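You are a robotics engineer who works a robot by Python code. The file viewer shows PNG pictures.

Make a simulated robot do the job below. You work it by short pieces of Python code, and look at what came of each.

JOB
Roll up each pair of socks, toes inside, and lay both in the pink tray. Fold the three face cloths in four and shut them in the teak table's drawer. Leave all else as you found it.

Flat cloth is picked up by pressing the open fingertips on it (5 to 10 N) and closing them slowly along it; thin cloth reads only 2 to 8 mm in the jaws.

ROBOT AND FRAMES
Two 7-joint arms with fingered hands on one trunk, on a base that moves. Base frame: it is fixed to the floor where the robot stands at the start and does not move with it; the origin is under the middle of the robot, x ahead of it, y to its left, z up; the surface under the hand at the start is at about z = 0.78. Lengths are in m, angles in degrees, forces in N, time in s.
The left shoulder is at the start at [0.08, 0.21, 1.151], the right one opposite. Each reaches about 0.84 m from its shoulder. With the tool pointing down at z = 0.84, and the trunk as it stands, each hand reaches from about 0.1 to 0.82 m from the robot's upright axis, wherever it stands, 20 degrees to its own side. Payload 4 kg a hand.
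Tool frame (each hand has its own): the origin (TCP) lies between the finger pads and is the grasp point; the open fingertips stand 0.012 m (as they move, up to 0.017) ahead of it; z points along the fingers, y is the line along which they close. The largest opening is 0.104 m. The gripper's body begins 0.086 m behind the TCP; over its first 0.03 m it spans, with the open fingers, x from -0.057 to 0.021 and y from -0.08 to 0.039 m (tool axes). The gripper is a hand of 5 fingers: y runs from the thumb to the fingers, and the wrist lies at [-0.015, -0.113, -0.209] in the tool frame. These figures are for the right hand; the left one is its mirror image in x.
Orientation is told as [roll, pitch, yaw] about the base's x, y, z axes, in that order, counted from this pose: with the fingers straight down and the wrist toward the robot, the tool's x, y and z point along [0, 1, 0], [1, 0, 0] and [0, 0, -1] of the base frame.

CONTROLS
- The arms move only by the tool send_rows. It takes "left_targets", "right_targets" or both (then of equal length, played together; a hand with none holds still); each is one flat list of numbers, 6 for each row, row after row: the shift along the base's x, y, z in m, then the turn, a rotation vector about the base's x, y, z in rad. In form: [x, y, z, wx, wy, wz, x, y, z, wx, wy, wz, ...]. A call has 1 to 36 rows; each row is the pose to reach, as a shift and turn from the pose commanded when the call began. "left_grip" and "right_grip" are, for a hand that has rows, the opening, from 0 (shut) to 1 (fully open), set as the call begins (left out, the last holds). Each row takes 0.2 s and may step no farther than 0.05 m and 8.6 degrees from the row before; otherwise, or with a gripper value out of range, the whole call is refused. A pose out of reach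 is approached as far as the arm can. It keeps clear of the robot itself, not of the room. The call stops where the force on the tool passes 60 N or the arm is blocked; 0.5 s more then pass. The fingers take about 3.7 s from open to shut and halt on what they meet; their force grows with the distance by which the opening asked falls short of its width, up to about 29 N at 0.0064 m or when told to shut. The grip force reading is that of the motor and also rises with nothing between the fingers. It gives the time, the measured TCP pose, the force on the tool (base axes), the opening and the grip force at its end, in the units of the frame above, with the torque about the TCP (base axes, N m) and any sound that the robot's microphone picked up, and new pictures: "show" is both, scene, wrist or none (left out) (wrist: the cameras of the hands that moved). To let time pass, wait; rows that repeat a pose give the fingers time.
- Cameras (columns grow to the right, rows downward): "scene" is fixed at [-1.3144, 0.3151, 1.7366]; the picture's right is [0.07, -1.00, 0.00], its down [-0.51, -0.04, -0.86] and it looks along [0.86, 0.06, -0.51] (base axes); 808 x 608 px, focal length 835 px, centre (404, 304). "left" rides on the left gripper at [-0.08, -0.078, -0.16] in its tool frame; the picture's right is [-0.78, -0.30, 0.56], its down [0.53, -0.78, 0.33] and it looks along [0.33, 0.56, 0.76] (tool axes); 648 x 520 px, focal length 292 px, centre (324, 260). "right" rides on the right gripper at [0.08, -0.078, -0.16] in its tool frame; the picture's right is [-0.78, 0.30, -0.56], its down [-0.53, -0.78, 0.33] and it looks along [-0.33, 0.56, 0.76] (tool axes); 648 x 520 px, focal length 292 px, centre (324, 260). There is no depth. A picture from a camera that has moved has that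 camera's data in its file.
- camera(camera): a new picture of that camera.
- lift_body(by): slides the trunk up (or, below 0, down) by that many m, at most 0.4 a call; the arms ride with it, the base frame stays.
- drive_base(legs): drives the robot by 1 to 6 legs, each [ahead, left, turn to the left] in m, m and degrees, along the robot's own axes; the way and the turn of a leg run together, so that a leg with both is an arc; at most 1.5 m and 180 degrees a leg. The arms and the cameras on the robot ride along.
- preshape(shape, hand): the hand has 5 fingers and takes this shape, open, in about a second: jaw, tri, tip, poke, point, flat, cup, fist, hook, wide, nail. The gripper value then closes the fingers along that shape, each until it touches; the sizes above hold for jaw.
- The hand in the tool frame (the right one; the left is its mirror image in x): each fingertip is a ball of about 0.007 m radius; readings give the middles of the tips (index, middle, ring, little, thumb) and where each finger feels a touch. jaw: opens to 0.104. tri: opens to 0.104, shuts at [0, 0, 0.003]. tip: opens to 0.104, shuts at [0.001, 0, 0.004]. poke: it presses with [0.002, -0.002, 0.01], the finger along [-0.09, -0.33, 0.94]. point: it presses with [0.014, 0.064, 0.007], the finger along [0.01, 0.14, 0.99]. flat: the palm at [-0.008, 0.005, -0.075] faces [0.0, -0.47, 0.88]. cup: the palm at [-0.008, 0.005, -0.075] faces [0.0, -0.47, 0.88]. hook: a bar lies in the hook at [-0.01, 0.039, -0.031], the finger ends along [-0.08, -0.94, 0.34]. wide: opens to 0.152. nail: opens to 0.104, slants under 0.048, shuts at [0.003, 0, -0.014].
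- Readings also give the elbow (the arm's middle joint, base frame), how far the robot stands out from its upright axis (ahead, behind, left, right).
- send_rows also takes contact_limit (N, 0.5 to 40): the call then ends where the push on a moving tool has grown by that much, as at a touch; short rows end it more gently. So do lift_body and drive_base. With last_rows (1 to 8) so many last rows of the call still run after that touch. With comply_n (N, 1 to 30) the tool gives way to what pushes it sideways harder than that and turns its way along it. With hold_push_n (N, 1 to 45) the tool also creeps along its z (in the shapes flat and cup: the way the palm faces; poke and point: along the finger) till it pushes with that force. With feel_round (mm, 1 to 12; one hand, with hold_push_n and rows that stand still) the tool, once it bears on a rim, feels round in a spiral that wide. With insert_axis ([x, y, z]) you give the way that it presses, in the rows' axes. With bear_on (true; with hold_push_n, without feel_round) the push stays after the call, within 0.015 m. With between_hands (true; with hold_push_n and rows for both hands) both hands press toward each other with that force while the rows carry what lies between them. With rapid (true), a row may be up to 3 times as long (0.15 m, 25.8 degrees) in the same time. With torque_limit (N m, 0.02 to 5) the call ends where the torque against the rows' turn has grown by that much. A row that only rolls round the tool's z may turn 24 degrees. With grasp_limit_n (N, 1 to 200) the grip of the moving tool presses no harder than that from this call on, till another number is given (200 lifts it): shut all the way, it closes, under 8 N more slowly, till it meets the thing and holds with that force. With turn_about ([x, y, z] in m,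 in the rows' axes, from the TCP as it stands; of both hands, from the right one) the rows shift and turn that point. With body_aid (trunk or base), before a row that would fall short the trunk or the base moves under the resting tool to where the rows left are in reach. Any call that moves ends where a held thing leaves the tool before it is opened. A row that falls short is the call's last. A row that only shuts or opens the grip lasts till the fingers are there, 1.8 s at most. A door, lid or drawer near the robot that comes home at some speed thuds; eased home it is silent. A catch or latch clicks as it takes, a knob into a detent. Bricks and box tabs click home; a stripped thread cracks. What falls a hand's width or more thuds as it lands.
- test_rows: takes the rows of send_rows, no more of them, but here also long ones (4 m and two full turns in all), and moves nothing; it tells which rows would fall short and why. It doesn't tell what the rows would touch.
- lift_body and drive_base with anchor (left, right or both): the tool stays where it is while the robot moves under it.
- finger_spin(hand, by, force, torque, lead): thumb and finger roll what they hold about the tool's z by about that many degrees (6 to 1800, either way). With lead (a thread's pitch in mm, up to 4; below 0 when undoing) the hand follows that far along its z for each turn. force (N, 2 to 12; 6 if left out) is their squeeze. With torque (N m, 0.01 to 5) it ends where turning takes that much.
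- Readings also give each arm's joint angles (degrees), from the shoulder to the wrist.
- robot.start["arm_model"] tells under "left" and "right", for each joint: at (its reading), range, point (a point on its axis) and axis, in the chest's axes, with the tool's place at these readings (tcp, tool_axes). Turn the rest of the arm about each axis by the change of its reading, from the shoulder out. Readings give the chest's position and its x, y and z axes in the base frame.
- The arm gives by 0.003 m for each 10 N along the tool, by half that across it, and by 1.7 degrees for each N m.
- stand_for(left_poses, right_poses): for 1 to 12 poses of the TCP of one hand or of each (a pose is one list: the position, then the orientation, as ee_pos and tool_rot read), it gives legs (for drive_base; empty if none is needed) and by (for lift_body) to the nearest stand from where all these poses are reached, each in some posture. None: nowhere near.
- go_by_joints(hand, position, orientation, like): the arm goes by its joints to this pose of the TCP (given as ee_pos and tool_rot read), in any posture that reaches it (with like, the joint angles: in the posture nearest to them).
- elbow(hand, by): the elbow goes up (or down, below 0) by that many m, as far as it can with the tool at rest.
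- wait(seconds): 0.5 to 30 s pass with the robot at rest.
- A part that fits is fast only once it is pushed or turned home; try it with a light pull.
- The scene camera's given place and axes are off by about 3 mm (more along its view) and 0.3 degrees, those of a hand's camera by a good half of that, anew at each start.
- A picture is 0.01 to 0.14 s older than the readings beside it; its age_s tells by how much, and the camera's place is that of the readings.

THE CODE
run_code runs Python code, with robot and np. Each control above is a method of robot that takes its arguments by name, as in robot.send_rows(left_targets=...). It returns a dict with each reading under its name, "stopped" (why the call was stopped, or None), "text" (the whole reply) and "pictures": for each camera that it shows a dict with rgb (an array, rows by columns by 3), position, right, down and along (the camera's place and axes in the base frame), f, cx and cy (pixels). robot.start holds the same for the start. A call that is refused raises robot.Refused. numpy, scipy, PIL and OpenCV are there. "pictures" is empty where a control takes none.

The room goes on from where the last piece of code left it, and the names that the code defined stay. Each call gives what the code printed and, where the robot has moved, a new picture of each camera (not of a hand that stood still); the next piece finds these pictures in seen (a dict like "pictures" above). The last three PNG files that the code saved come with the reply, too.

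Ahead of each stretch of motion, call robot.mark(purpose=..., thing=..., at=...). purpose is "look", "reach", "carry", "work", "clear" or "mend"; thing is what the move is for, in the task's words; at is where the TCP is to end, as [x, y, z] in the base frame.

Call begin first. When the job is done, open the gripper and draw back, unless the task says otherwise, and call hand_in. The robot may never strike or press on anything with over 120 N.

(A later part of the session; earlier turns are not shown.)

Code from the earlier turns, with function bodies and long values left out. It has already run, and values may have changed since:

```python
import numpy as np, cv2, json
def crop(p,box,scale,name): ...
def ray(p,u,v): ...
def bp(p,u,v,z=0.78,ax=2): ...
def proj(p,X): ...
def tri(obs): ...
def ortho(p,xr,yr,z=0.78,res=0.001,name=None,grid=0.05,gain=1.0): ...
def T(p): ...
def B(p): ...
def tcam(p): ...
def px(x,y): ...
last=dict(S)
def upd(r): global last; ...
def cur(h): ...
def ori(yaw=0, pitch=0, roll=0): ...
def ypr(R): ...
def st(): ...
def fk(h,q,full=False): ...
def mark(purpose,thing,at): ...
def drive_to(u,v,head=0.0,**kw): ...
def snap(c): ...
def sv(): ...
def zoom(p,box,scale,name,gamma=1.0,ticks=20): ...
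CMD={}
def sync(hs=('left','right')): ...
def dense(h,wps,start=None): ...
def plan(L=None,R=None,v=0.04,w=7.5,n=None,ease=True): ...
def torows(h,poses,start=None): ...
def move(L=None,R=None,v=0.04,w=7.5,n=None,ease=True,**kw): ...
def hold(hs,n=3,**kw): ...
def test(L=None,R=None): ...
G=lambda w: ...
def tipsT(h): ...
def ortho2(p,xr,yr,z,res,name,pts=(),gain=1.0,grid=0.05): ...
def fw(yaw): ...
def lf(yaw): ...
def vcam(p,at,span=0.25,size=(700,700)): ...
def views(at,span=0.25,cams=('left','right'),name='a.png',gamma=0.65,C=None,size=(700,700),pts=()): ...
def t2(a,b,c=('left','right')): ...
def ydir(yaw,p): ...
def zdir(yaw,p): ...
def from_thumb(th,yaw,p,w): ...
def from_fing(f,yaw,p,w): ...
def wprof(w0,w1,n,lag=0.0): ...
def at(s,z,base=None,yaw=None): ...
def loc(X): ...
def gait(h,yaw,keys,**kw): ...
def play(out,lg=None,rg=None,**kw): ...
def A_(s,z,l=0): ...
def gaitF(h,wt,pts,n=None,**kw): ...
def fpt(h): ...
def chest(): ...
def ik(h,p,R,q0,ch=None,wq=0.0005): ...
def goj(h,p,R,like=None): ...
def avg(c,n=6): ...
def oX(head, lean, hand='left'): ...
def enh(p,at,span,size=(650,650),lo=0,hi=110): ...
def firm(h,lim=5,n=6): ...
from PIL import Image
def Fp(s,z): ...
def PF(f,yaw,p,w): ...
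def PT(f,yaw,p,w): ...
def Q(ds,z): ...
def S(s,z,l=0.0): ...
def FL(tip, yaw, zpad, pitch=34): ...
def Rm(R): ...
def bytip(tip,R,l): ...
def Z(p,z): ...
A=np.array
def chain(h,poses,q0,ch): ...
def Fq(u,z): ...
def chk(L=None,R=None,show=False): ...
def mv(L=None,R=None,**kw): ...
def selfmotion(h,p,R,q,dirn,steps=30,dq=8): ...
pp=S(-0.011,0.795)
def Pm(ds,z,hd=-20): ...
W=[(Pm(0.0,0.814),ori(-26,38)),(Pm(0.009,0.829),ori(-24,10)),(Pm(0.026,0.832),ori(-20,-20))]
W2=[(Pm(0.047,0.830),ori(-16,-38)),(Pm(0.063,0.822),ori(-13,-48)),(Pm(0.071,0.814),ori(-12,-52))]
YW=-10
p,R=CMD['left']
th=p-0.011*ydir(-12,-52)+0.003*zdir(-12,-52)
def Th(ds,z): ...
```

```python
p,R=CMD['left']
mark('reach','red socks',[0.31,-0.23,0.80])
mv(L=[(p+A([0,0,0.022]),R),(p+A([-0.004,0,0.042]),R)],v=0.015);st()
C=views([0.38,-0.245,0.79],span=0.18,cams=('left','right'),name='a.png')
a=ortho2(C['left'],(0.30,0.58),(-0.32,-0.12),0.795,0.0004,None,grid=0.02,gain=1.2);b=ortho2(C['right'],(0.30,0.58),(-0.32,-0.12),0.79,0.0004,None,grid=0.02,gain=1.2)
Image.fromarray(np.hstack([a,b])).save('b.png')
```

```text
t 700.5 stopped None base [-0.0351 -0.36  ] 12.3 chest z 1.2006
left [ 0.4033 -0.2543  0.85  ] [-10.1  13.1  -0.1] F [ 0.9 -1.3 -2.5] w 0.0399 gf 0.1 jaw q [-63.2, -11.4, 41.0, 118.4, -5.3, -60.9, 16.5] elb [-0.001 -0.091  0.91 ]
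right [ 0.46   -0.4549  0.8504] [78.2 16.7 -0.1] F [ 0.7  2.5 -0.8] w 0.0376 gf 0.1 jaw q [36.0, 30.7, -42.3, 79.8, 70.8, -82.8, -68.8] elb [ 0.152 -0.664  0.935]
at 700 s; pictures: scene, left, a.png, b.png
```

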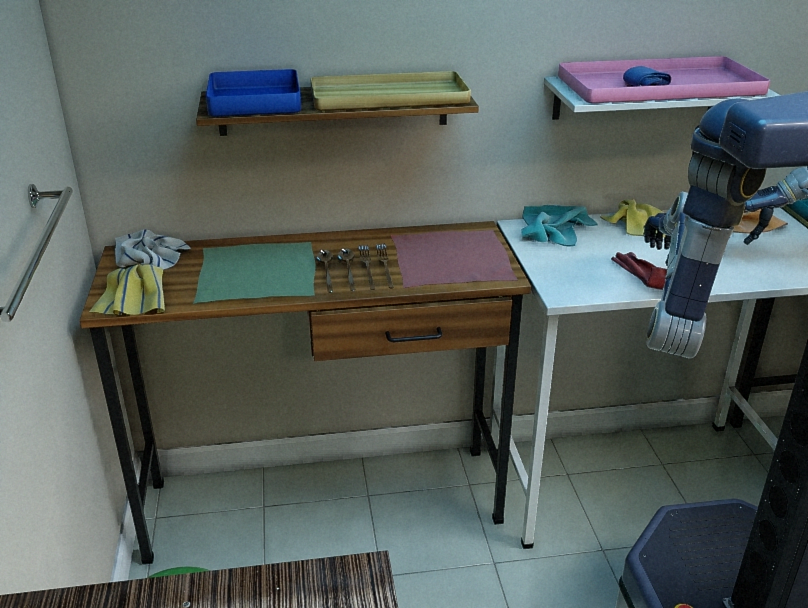

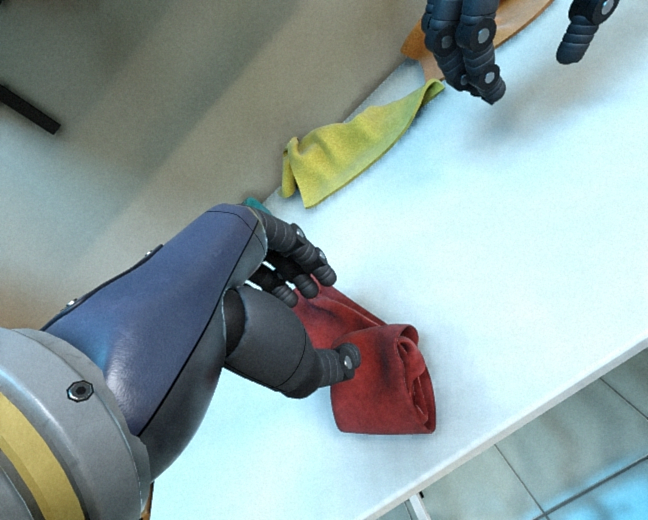

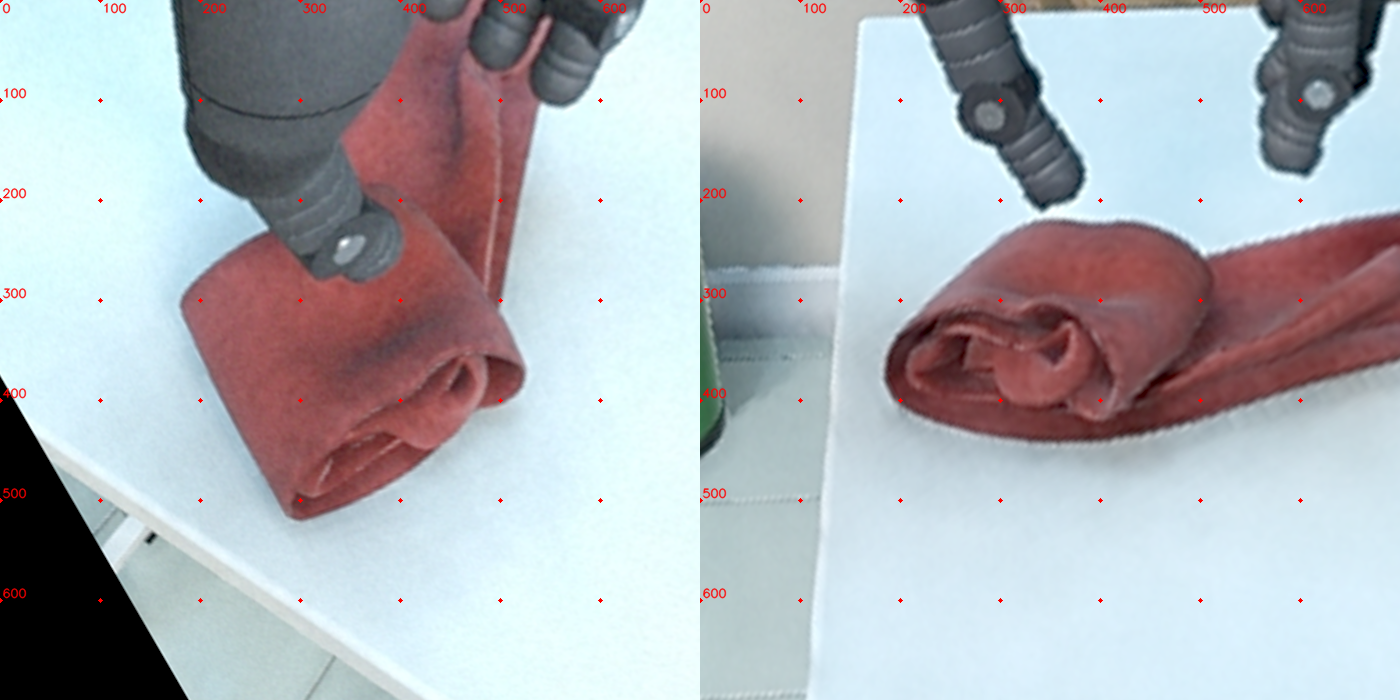

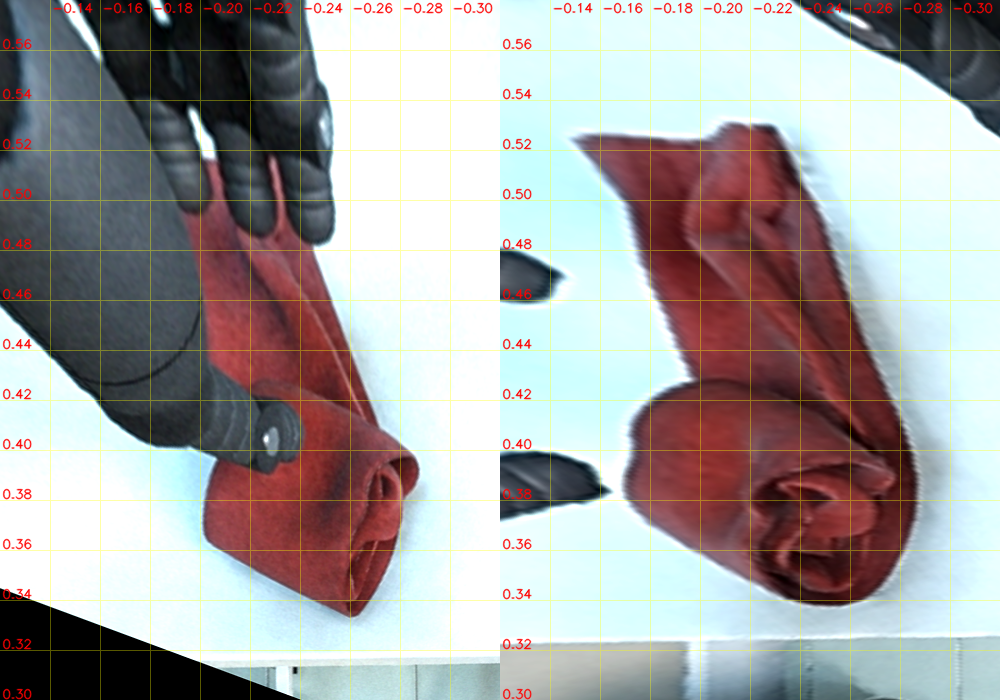

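```python
YW=-25;p0=A([0.322,-0.221,0.779])
W=[PF(S(0.085,0.85),-18,10,0.05),PF(S(0.064,0.828),YW,8,0.06),PF(S(0.062,0.7998),YW,8,0.06)]
W2=[PF(S(0.045,0.7996),YW,20,0.06),PF(S(0.02,0.7995),YW,39,0.06),PF(S(0.0,0.7992),YW,50,0.06)]
chk(L=W+W2)
move(L=W,v=0.016,lg=G(0.06));st()
mv(L=W2,v=0.012,w=7);st()
C=views([0.34,-0.23,0.785],span=0.18,cams=('left','right'),name='a.png')
```

```text
t 702.7 stopped None base [-0.0351 -0.36  ] 12.3 chest z 1.2011
left [ 0.3448 -0.2317  0.7987] [-24.9   8.2   0.2] F [ 0.7 -0.6  2.7] w 0.0607 gf 0.1 jaw q [-62.6, -29.3, 40.2, 118.1, 15.7, -49.4, 3.7] elb [-0.04  -0.015  0.947]
right [ 0.4598 -0.4547  0.8505] [78.2 16.7 -0.1] F [ 0.6  2.7 -0.9] w 0.0376 gf 0.1 jaw q [36.0, 30.7, -42.3, 79.7, 70.8, -82.8, -68.8] elb [ 0.152 -0.664  0.936]
t 705.2 stopped None base [-0.0351 -0.36  ] 12.3 chest z 1.2011
left [ 0.2975 -0.2102  0.7729] [-25.3  50.    0.6] F [-1.2 -1.9  0.4] w 0.0603 gf 0.1 jaw q [-40.6, -45.1, 14.4, 92.3, 7.6, 38.3, 4.1] elb [-0.13  -0.008  1.003]
right [ 0.4599 -0.4547  0.8505] [78.2 16.7 -0.1] F [ 0.6  2.7 -0.9] w 0.0376 gf 0.0 jaw q [35.9, 30.7, -42.3, 79.6, 70.9, -82.7, -68.9] elb [ 0.152 -0.664  0.936]
at 705 s; pictures: scene, left, a.png
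```

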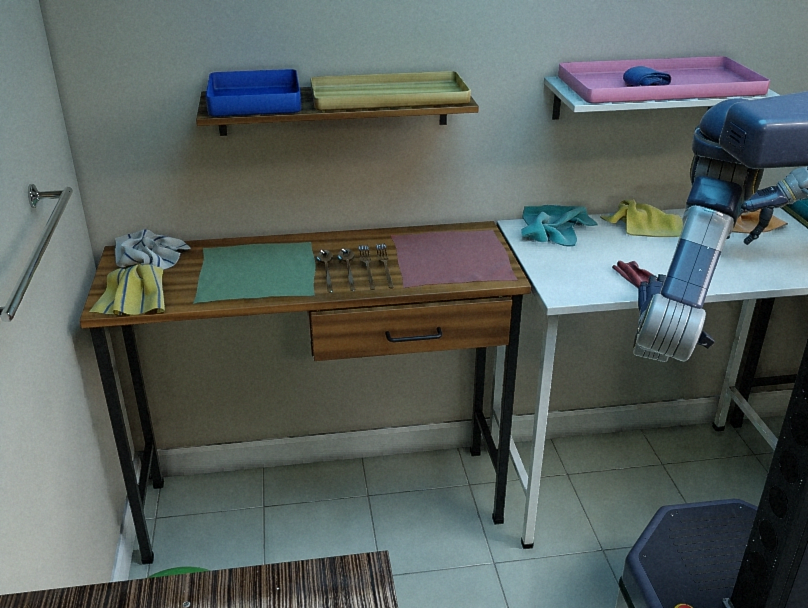

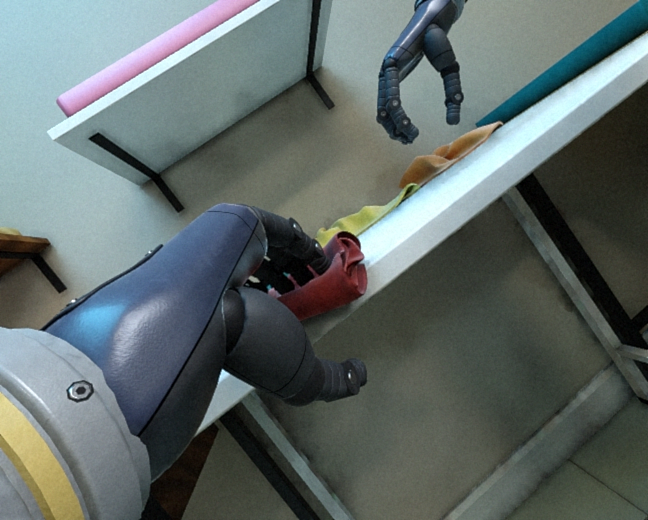

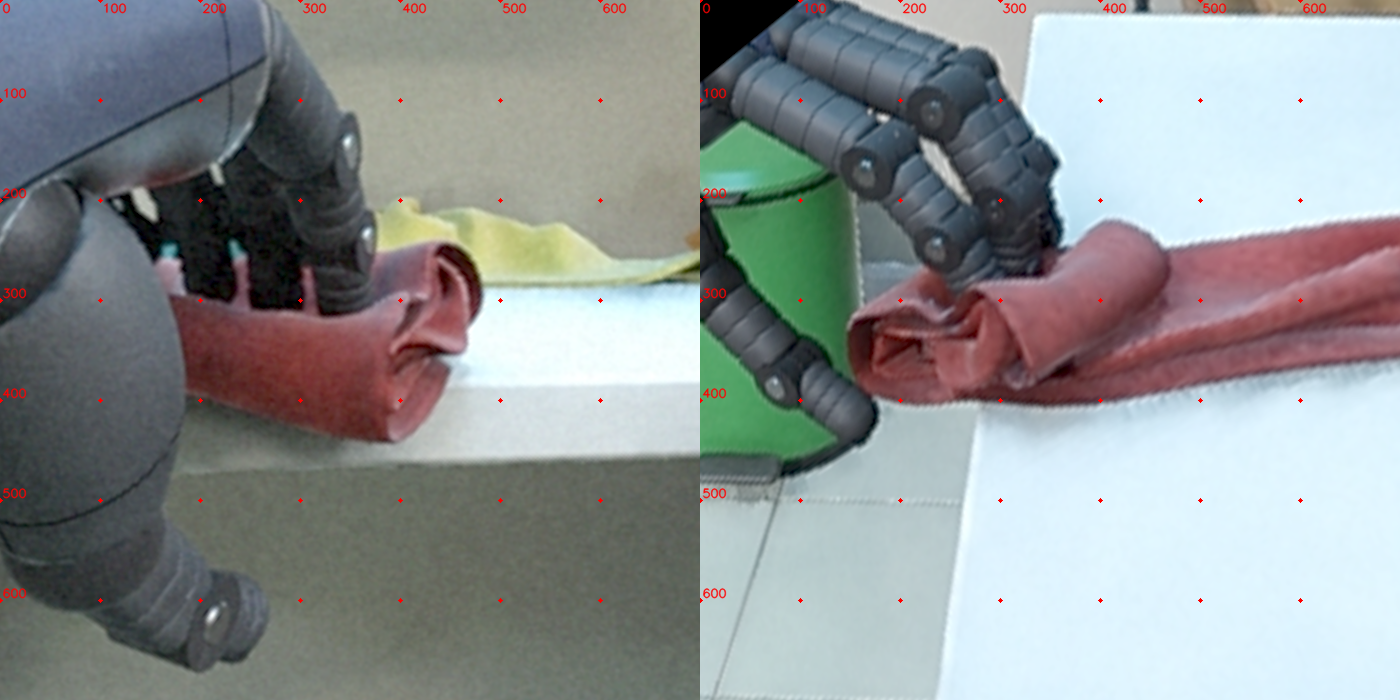

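```python
gaitF('left',0.0,[(S(-0.001,0.7992),51,YW),(S(-0.002,0.7997),52,YW),(S(-0.003,0.801),53,YW),(S(-0.004,0.803),54,YW)],grasp_limit_n=14);firm('left');st()
W=[(A([0.312,-0.216,0.816]),ori(-22,38)),(A([0.322,-0.218,0.832]),ori(-13,10)),(A([0.34,-0.218,0.835]),ori(-2,-22)),(A([0.366,-0.214,0.828]),ori(9,-42))]
mark('work','red socks',[0.392,-0.206,0.816])
if last['left_grasp_force']>8:
    mv(L=W,v=0.012,w=7);st()
C=views([0.37,-0.22,0.80],span=0.18,cams=('left','right'),name='a.png')
```

```text
left grip 13.8 0.0017 [[-0.0061, 0.0082, 0.0032], [0.0112, 0.0044, 0.0049], [0.0268, 0.0, 0.0013], [0.0426, 0.0019, -0.0124], [-0.001, -0.0148, 0.0034]]
t 708.2 stopped None base [-0.0351 -0.36  ] 12.3 chest z 1.201
left [ 0.3123 -0.2164  0.7987] [-25.5  54.1   0.7] F [-2.8 -1.6  1. ] w 0.0017 gf 13.8 jaw q [-40.9, -44.1, 15.5, 94.3, 7.4, 39.2, 4.5] elb [-0.127 -0.01   0.999]
right [ 0.4599 -0.4547  0.8505] [78.2 16.7 -0.1] F [ 0.6  2.6 -0.8] w 0.0376 gf 0.1 jaw q [35.9, 30.7, -42.3, 79.6, 70.9, -82.8, -68.8] elb [ 0.152 -0.664  0.936]
t 713.2 stopped None base [-0.0351 -0.36  ] 12.3 chest z 1.2011
left [ 0.3668 -0.215   0.8278] [  8.6 -41.7   0.1] F [ 1.  -0.9 -2.1] w 0.0 gf 13.6 jaw q [-39.5, 31.5, 46.6, 89.4, -24.2, -115.0, -3.1] elb [ 0.149 -0.255  0.938]
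right [ 0.46   -0.4552  0.8503] [78.1 16.7 -0.1] F [ 0.6  3.  -0.5] w 0.0376 gf 0.0 jaw q [36.1, 30.5, -42.3, 79.9, 70.8, -82.8, -68.8] elb [ 0.151 -0.664  0.935]
at 713 s; pictures: scene, left, a.png
```

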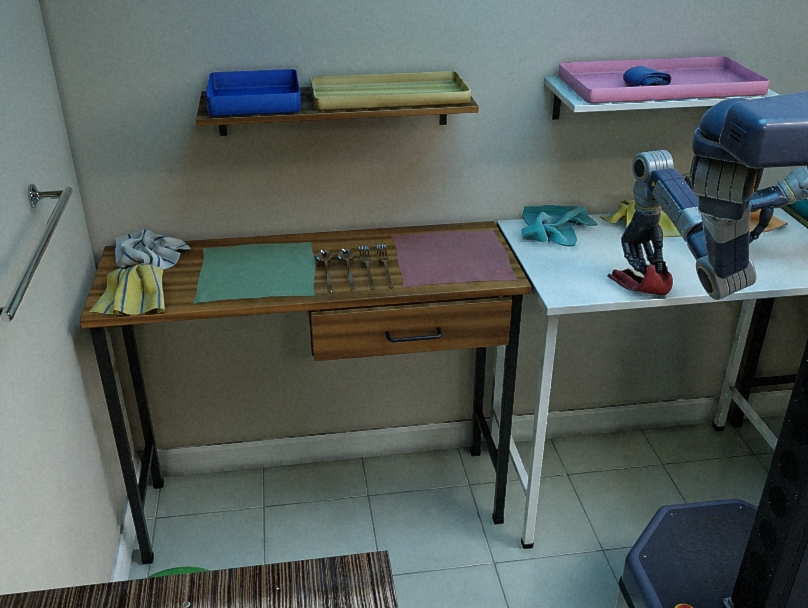

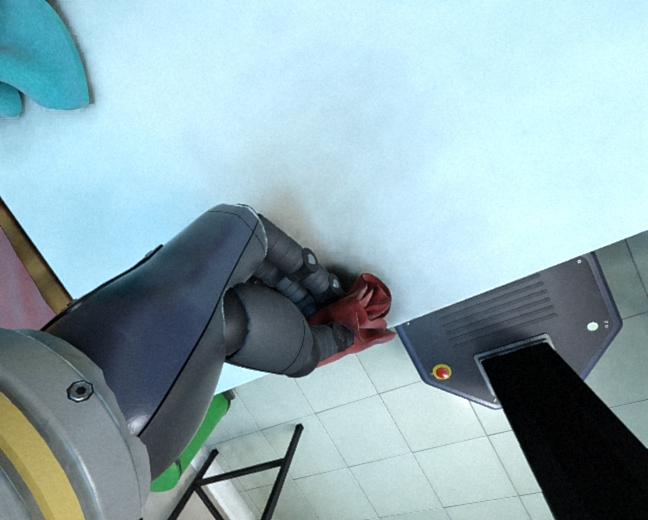

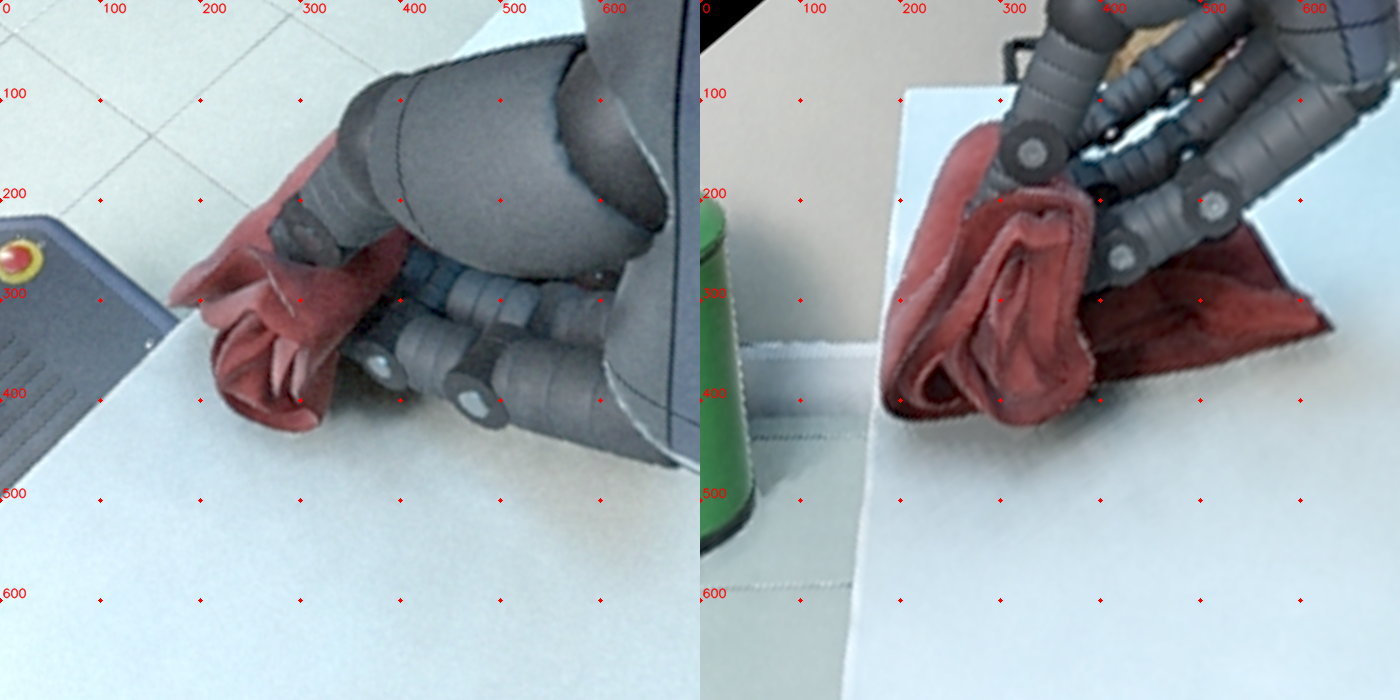

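```python
W=[(A([0.38,-0.209,0.822]),ori(15,-48)),(A([0.391,-0.203,0.815]),ori(20,-52))]
mv(L=W,v=0.01,w=6);st()
YW=21
p,R=CMD['left'];th=p-0.013*ydir(20,-52)+0.003*zdir(20,-52);print(th)
def Th(ds,z): return Z(th+ds*fw(YW),z)
gait('left',YW,[(0.04,[(Th(0.003,0.823),-34,20),(Th(0.006,0.820),-15,21),(Th(0.009,0.813),2,21),(Th(0.011,0.805),13,21)])],grasp_limit_n=200);st();print(tipsT('left'))
C=views([0.39,-0.21,0.79],span=0.18,cams=('left','right'),name='a.png')
```

```text
t 714.7 stopped None base [-0.0351 -0.36  ] 12.3 chest z 1.2015
left [ 0.3919 -0.2037  0.8142] [ 19.5 -52.3  -0.2] F [ 0.5 -0.5 -0.9] w 0.0 gf 14.0 jaw q [-29.8, 40.7, 49.9, 72.3, -29.7, -114.9, 1.9] elb [ 0.199 -0.257  0.966]
right [ 0.4601 -0.455   0.8503] [78.1 16.7 -0.1] F [ 0.6  3.  -0.5] w 0.0376 gf 0.1 jaw q [36.1, 30.5, -42.3, 80.0, 70.7, -82.8, -68.8] elb [ 0.151 -0.664  0.936]
[ 0.3813 -0.2065  0.8234]
t 717.5 stopped None base [-0.0351 -0.36  ] 12.3 chest z 1.2015
left [ 0.4164 -0.1938  0.8144] [20.8 13.1  0.2] F [ 0.3 -1.5  1.5] w 0.0412 gf 0.1 jaw q [-65.7, -9.0, 39.4, 109.8, -32.3, -69.4, 51.4] elb [ 0.008 -0.1    0.908]
right [ 0.4599 -0.4549  0.8505] [78.2 16.7 -0.1] F [ 0.4  3.6 -0.2] w 0.0376 gf 0.1 jaw q [36.0, 30.6, -42.3, 79.7, 70.8, -82.8, -68.9] elb [ 0.152 -0.664  0.936]
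[[ 0.444  -0.1898  0.8169]
 [ 0.438  -0.1739  0.8168]
 [ 0.4314 -0.1581  0.8209]
 [ 0.4263 -0.1446  0.8327]
 [ 0.3909 -0.2035  0.806 ]]
at 717 s; pictures: scene, left, a.png
```

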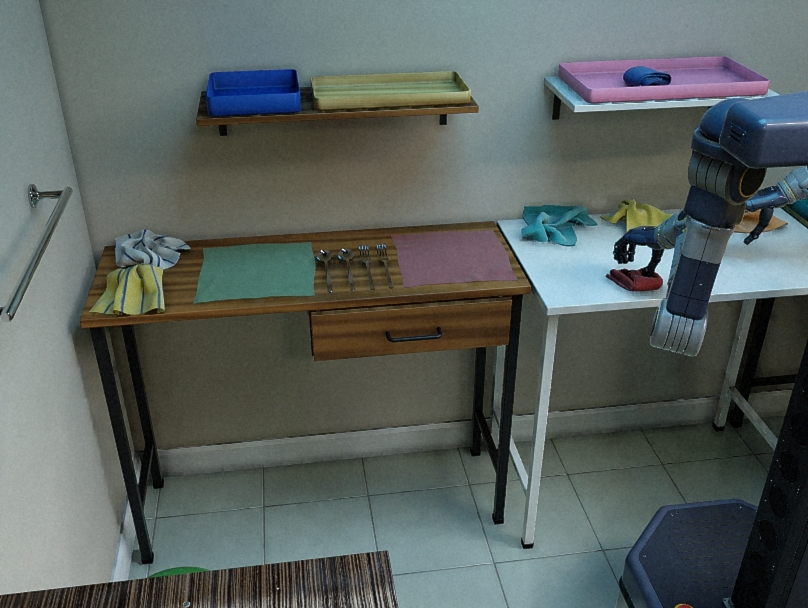

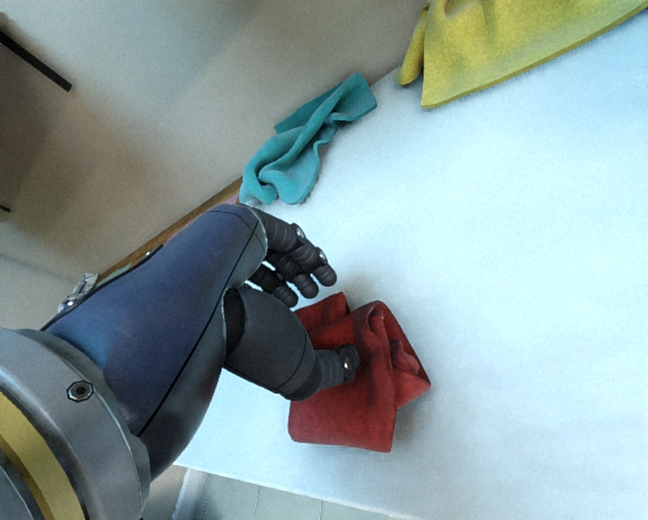

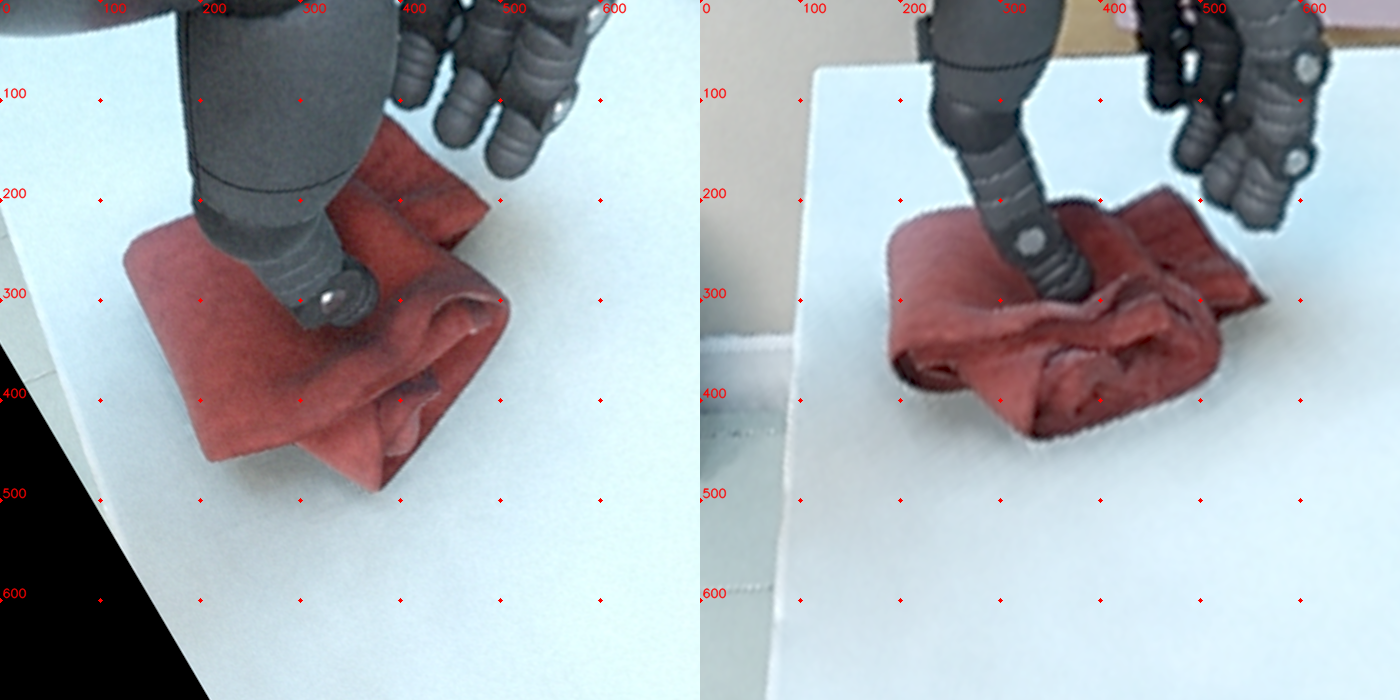

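```python
t2((210,460),(193,362));t2((378,490),(335,438));t2((510,305),(520,340));t2((490,208),(570,298));t2((125,262),(190,235));t2((385,115),(465,187))
p,R=CMD['left']
mark('reach','red socks',[0.31,-0.20,0.80])
mv(L=[(p+A([0,0,0.022]),R),(p+A([-0.002,0,0.042]),R)],v=0.015);st()
C=views([0.39,-0.21,0.79],span=0.18,cams=('left','right'),name='a.png')
ortho2(C['left'],(0.30,0.50),(-0.29,-0.11),0.797,0.0003,'b.png',grid=0.02,gain=1.2);
```

```text
[ 0.3484 -0.2278  0.7983] err 0.0017
[ 0.3815 -0.2456  0.7854] err 0.0016
[ 0.4322 -0.2186  0.7952] err 0.0002
[ 0.4539 -0.1782  0.785 ] err 0.0013
[ 0.3481 -0.1708  0.8062] err 0.0020
[ 0.4281 -0.1546  0.8106] err 0.0000
t 718.8 stopped None base [-0.0351 -0.36  ] 12.3 chest z 1.2015
left [ 0.415  -0.1938  0.8553] [20.8 13.   0.1] F [-0.1 -0.5 -0.7] w 0.0412 gf 0.1 jaw q [-64.3, -5.0, 40.5, 115.7, -31.3, -75.2, 43.6] elb [ 0.016 -0.12   0.904]
right [ 0.4599 -0.455   0.8504] [78.2 16.7 -0.1] F [ 0.4  3.6 -0.2] w 0.0376 gf 0.0 jaw q [36.0, 30.6, -42.3, 79.8, 70.8, -82.8, -68.9] elb [ 0.152 -0.664  0.936]
at 719 s; pictures: scene, left, a.png, b.png
```

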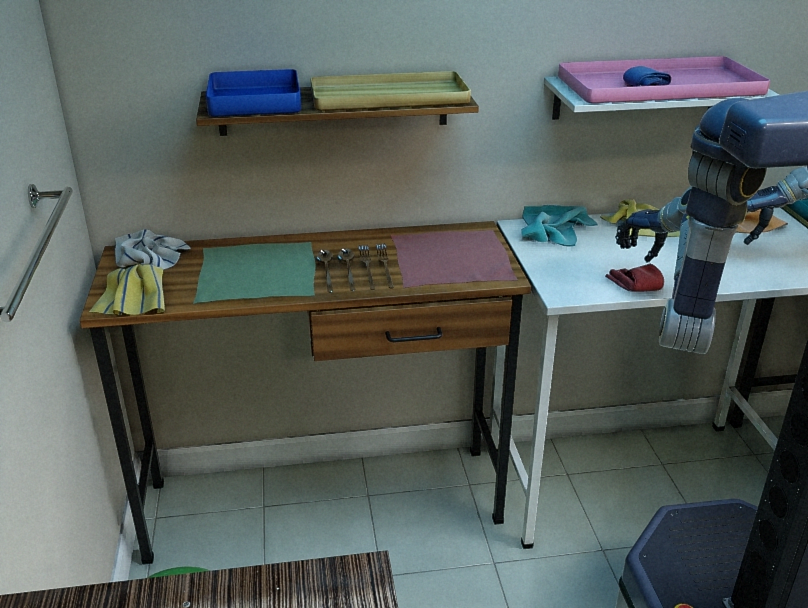

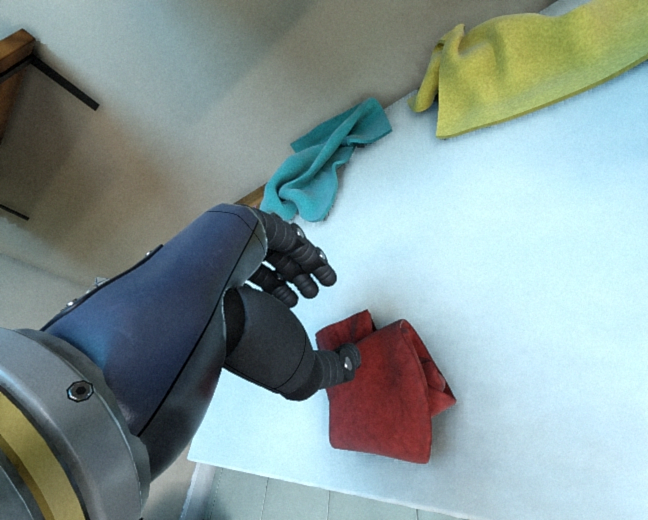

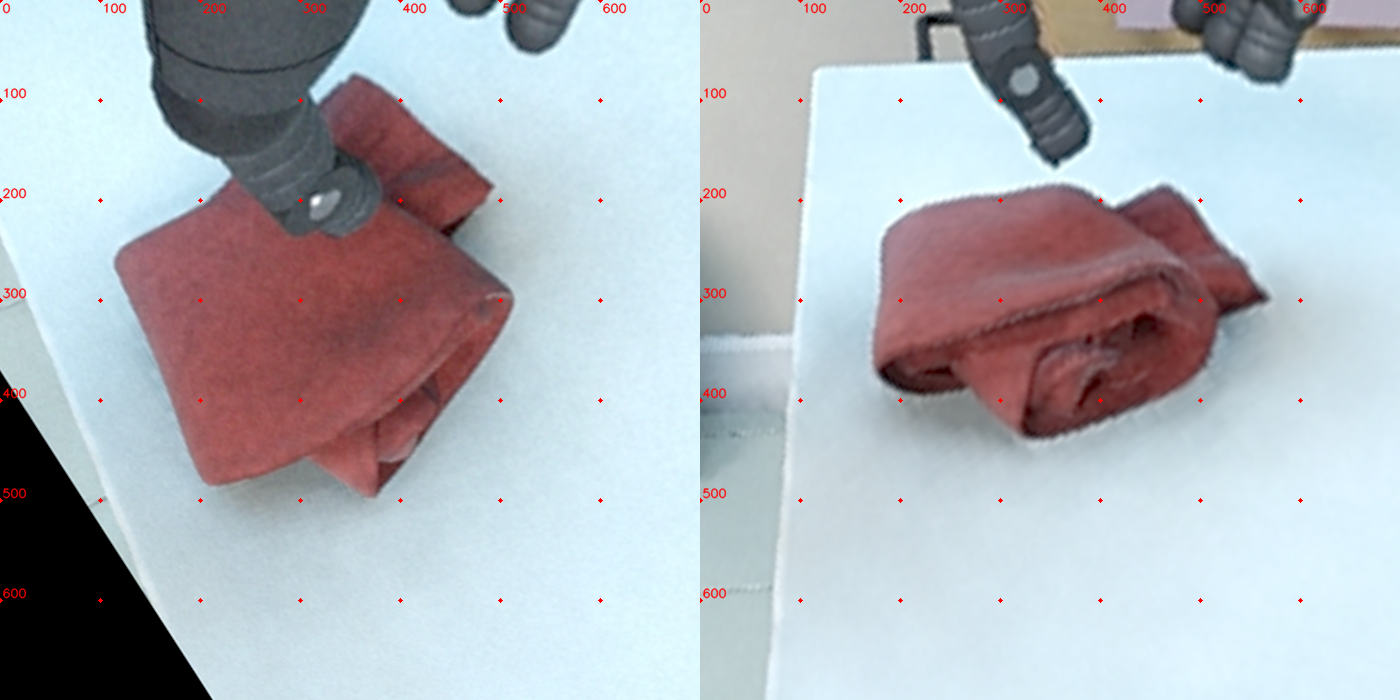

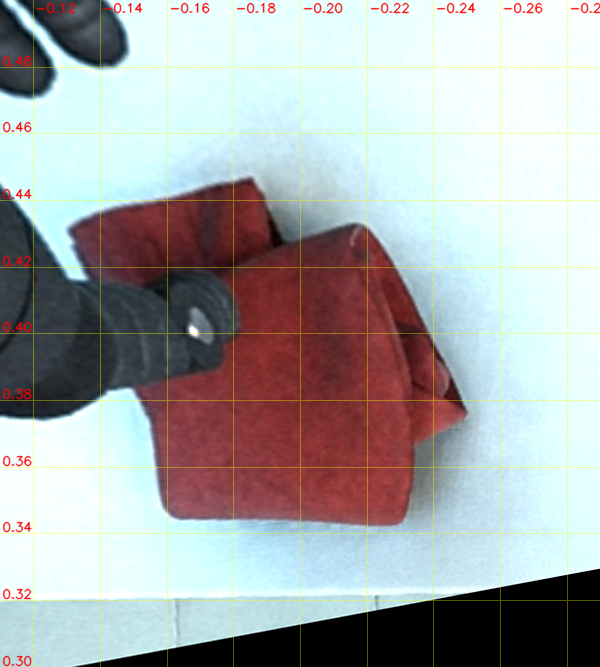

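```python
YW=7;p0=A([0.322,-0.202,0.779])
W=[PF(S(0.085,0.858),14,10,0.05),PF(S(0.062,0.835),YW,8,0.06),PF(S(0.060,0.8025),YW,8,0.06)]
W2=[PF(S(0.043,0.802),YW,20,0.06),PF(S(0.02,0.8018),YW,39,0.06),PF(S(0.0,0.8012),YW,50,0.06)]
chk(L=W+W2)
move(L=W,v=0.016,lg=G(0.06));st()
mv(L=W2,v=0.012,w=7);st()
C=views([0.34,-0.20,0.785],span=0.18,cams=('left','right'),name='a.png')
```

```text
t 721.3 stopped None base [-0.0351 -0.36  ] 12.3 chest z 1.201
left [ 0.3447 -0.199   0.8018] [6.9 8.3 0. ] F [ 0.5 -1.   1.2] w 0.0601 gf 0.1 jaw q [-67.6, -28.8, 32.7, 120.3, -19.6, -64.9, 52.9] elb [-0.025 -0.009  0.946]
right [ 0.4599 -0.4548  0.8505] [78.2 16.7 -0.1] F [ 0.3  3.6 -0.2] w 0.0376 gf 0.0 jaw q [36.0, 30.7, -42.3, 79.7, 70.8, -82.8, -68.8] elb [ 0.152 -0.664  0.936]
t 723.6 stopped None base [-0.0351 -0.36  ] 12.3 chest z 1.2013
left [ 0.2947 -0.2056  0.7755] [ 7.1 50.2 -0.3] F [-0.6 -1.1  2.1] w 0.0598 gf 0.1 jaw q [-63.1, -36.3, -3.6, 92.7, -99.1, -75.4, 124.2] elb [-0.041  0.021  0.971]
right [ 0.4599 -0.4547  0.8505] [78.2 16.7 -0.1] F [ 0.3  3.7 -0.2] w 0.0376 gf 0.1 jaw q [36.0, 30.7, -42.3, 79.6, 70.8, -82.7, -68.9] elb [ 0.152 -0.664  0.936]
at 724 s; pictures: scene, left, a.png
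```

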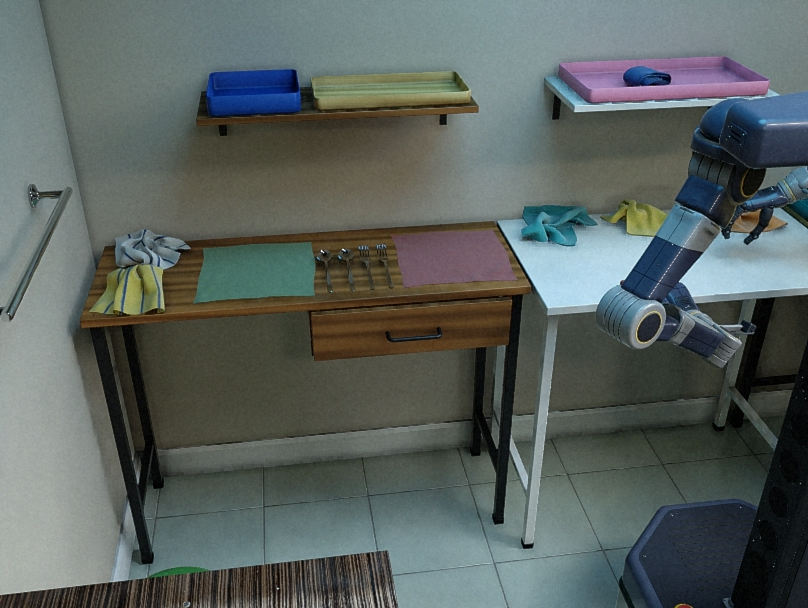

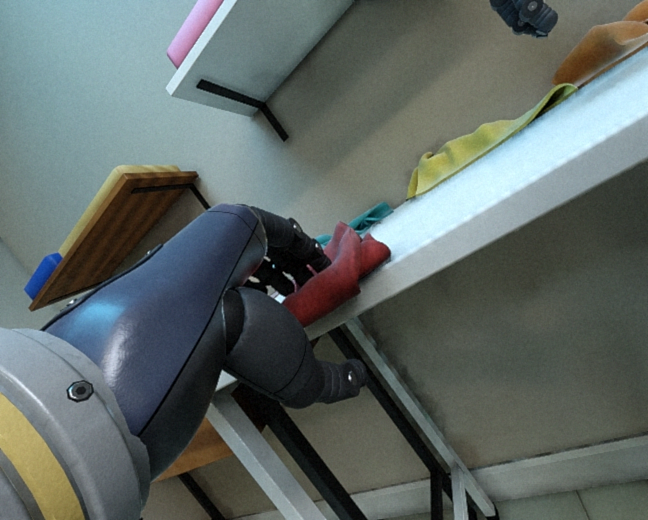

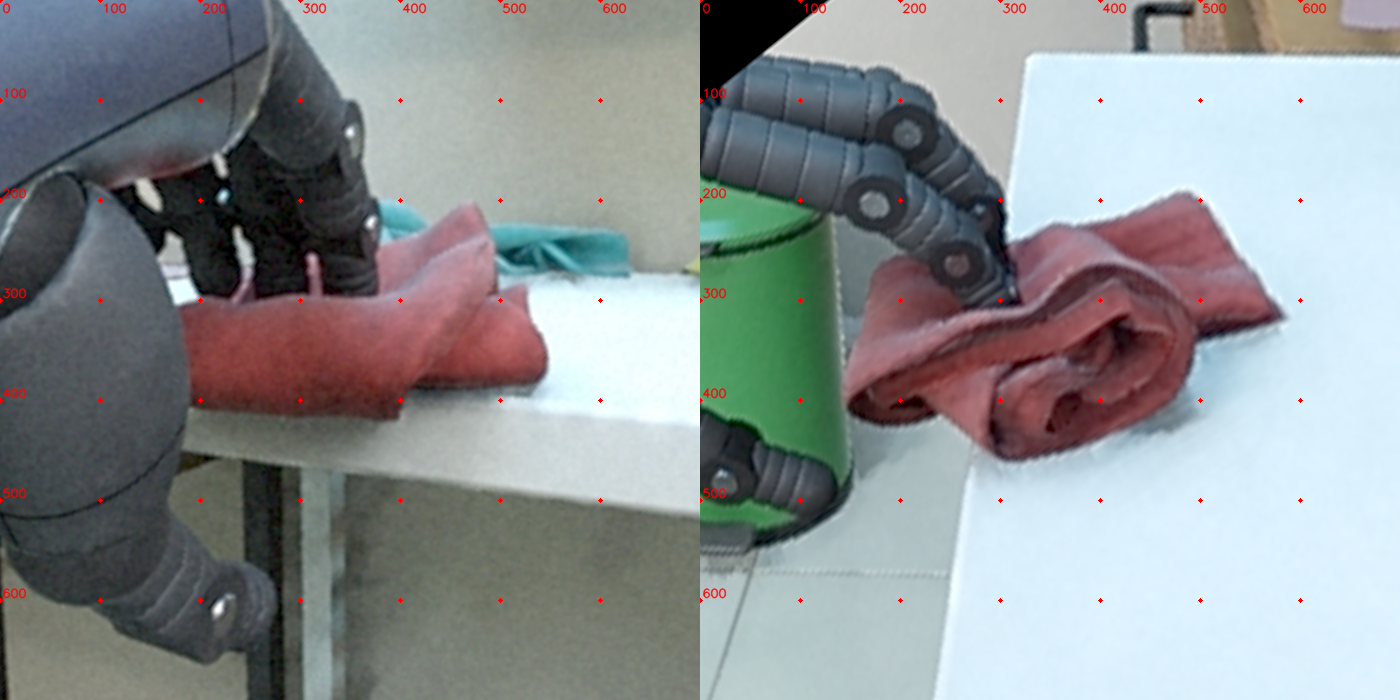

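```python
gaitF('left',0.0,[(S(-0.001,0.8012),51,YW),(S(-0.002,0.8017),52,YW),(S(-0.003,0.803),53,YW),(S(-0.004,0.805),54,YW)],grasp_limit_n=14);firm('left');st()
W=[(S(-0.011,0.817),ori(7,40)),(S(-0.002,0.836),ori(7,16)),(S(0.013,0.86),ori(5,0))]
mark('carry','red socks',[0.66,-0.42,1.2])
if last['left_grasp_force']>8:
    mv(L=W,v=0.012,w=7);st();print(last['left_fingertips'])
C=views([0.35,-0.20,0.825],span=0.18,cams=('left','right'),name='a.png')
```

```text
left grip 14.3 0.0 [[-0.0079, 0.0076, 0.0056], [0.0112, 0.0054, 0.0049], [0.0284, 0.0004, -0.0003], [0.0421, 0.0013, -0.0122], [-0.0003, -0.015, 0.004]]
t 726.5 stopped None base [-0.0351 -0.36  ] 12.3 chest z 1.2013
left [ 0.311  -0.203   0.8009] [ 6.6 54.1  0.3] F [-0.7 -2.7  1.3] w 0.0 gf 14.3 jaw q [-63.8, -36.6, -0.7, 94.9, -101.6, -74.9, 123.2] elb [-0.041  0.023  0.972]
right [ 0.4599 -0.4548  0.8505] [78.2 16.7 -0.1] F [ 0.3  3.8 -0.2] w 0.0376 gf 0.0 jaw q [36.0, 30.7, -42.3, 79.6, 70.8, -82.7, -68.9] elb [ 0.152 -0.664  0.936]
t 729.8 stopped None base [-0.0351 -0.36  ] 12.3 chest z 1.2014
left [ 0.3356 -0.2004  0.8594] [4.7 0.1 0. ] F [ 0.5 -0.8 -1.5] w 0.0 gf 14.0 jaw q [-60.6, -15.1, 40.3, 128.9, -7.3, -84.1, 27.4] elb [-0.012 -0.077  0.916]
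right [ 0.4601 -0.4551  0.8503] [78.1 16.7 -0.1] F [ 0.4  3.8 -0.1] w 0.0376 gf 0.1 jaw q [36.0, 30.6, -42.3, 79.7, 70.8, -82.8, -68.9] elb [ 0.152 -0.664  0.936]
[[-0.0077, 0.0061, 0.005], [0.0123, 0.0045, 0.0051], [0.0284, 0.0004, -0.0003], [0.0421, 0.0013, -0.0122], [0.0, -0.0142, 0.0042]]
at 730 s; pictures: scene, left, a.png
```

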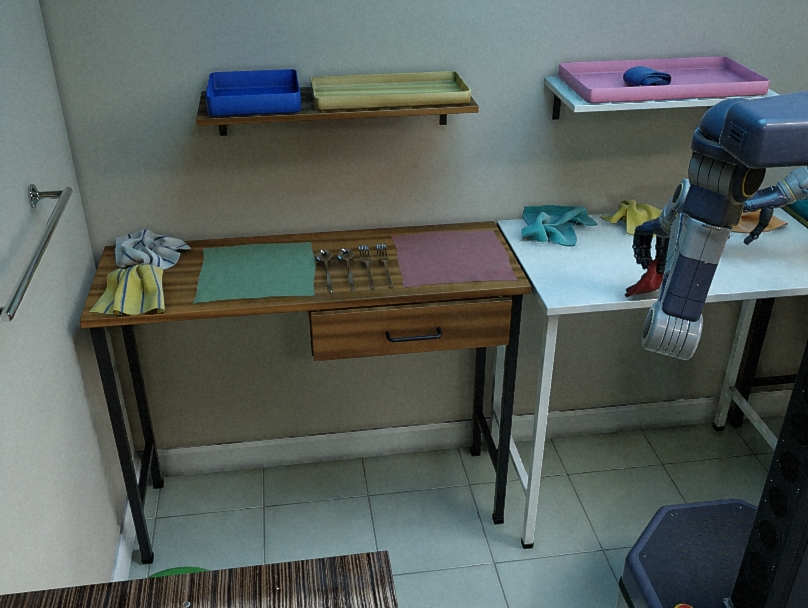

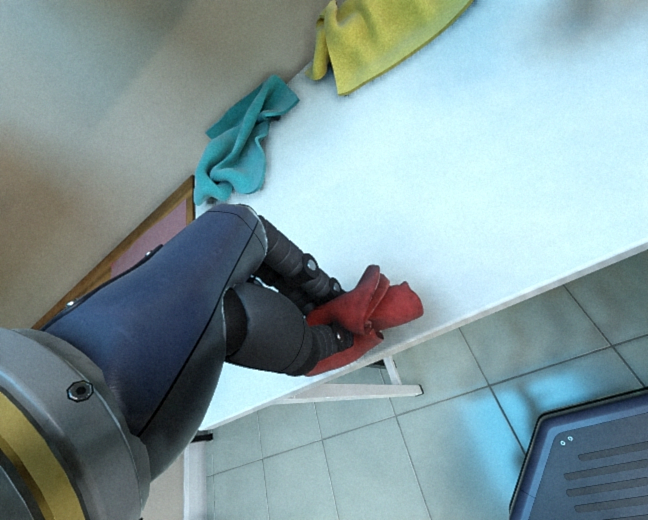

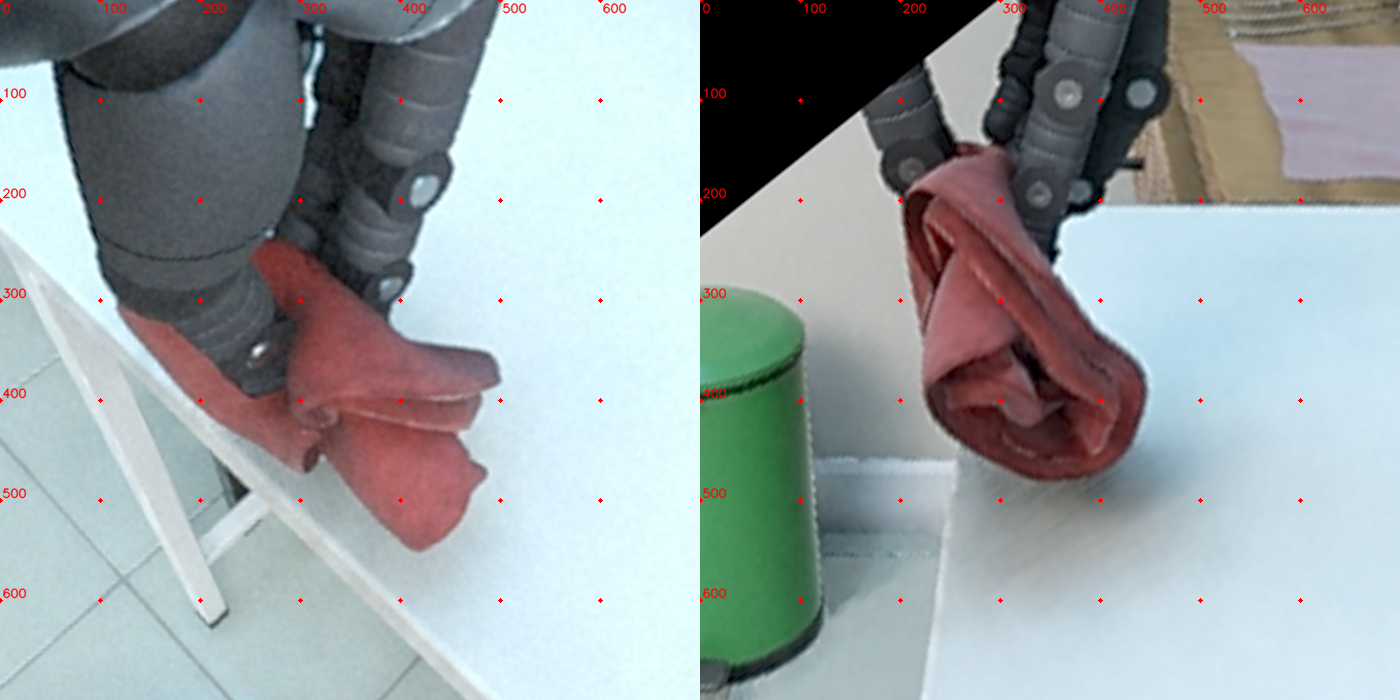

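```python
WL=[(A([0.36,-0.205,0.94]),ori(-8,0)),(A([0.42,-0.23,1.035]),ori(-38,0))]
WR=[(A([0.42,-0.46,0.92]),ori(66,17)),(A([0.37,-0.465,1.02]),ori(48,17))]
mv(L=WL,R=WR,v=0.03);st()
upd(robot.lift_body(by=0.26));sync()
r=drive_to(0.06,-0.485);sync();st()
C=views(cur('left')[0]-A([0,0,0.03]),span=0.2,cams=('left','right','scene'),name='a.png',size=(600,600))
```

```text
t 733.7 stopped None base [-0.0351 -0.36  ] 12.3 chest z 1.2008
left [ 0.4209 -0.2305  1.0347] [-37.9   0.1   0.2] F [ 0.6 -0.2 -1. ] w 0.0 gf 13.8 jaw q [-50.3, 71.6, 66.2, 113.6, -39.4, -115.2, -75.7] elb [ 0.212 -0.379  1.099]
right [ 0.3697 -0.4648  1.0199] [48.2 16.8 -0.3] F [-1.   2.1  1.7] w 0.0376 gf 0.0 jaw q [41.4, 27.1, -38.1, 129.3, 53.1, -96.1, -14.9] elb [ 0.13  -0.661  0.927]
t 739.9 stopped None base [ 0.058  -0.4872] 12.5 chest z 1.461
left [ 0.5169 -0.3562  1.2941] [-38.3  -0.1   0.2] F [ 0.3 -0.3  0.3] w 0.0 gf 13.5 jaw q [-50.2, 71.6, 66.2, 113.5, -39.3, -115.4, -76.1] elb [ 0.307 -0.504  1.359]
right [ 0.4666 -0.5901  1.2797] [48.2 16.8  0. ] F [-0.4  2.9  1.2] w 0.0376 gf 0.0 jaw q [42.2, 27.6, -39.1, 129.2, 53.4, -95.8, -14.4] elb [ 0.225 -0.789  1.188]
at 741 s; pictures: scene, right, left, a.png
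```

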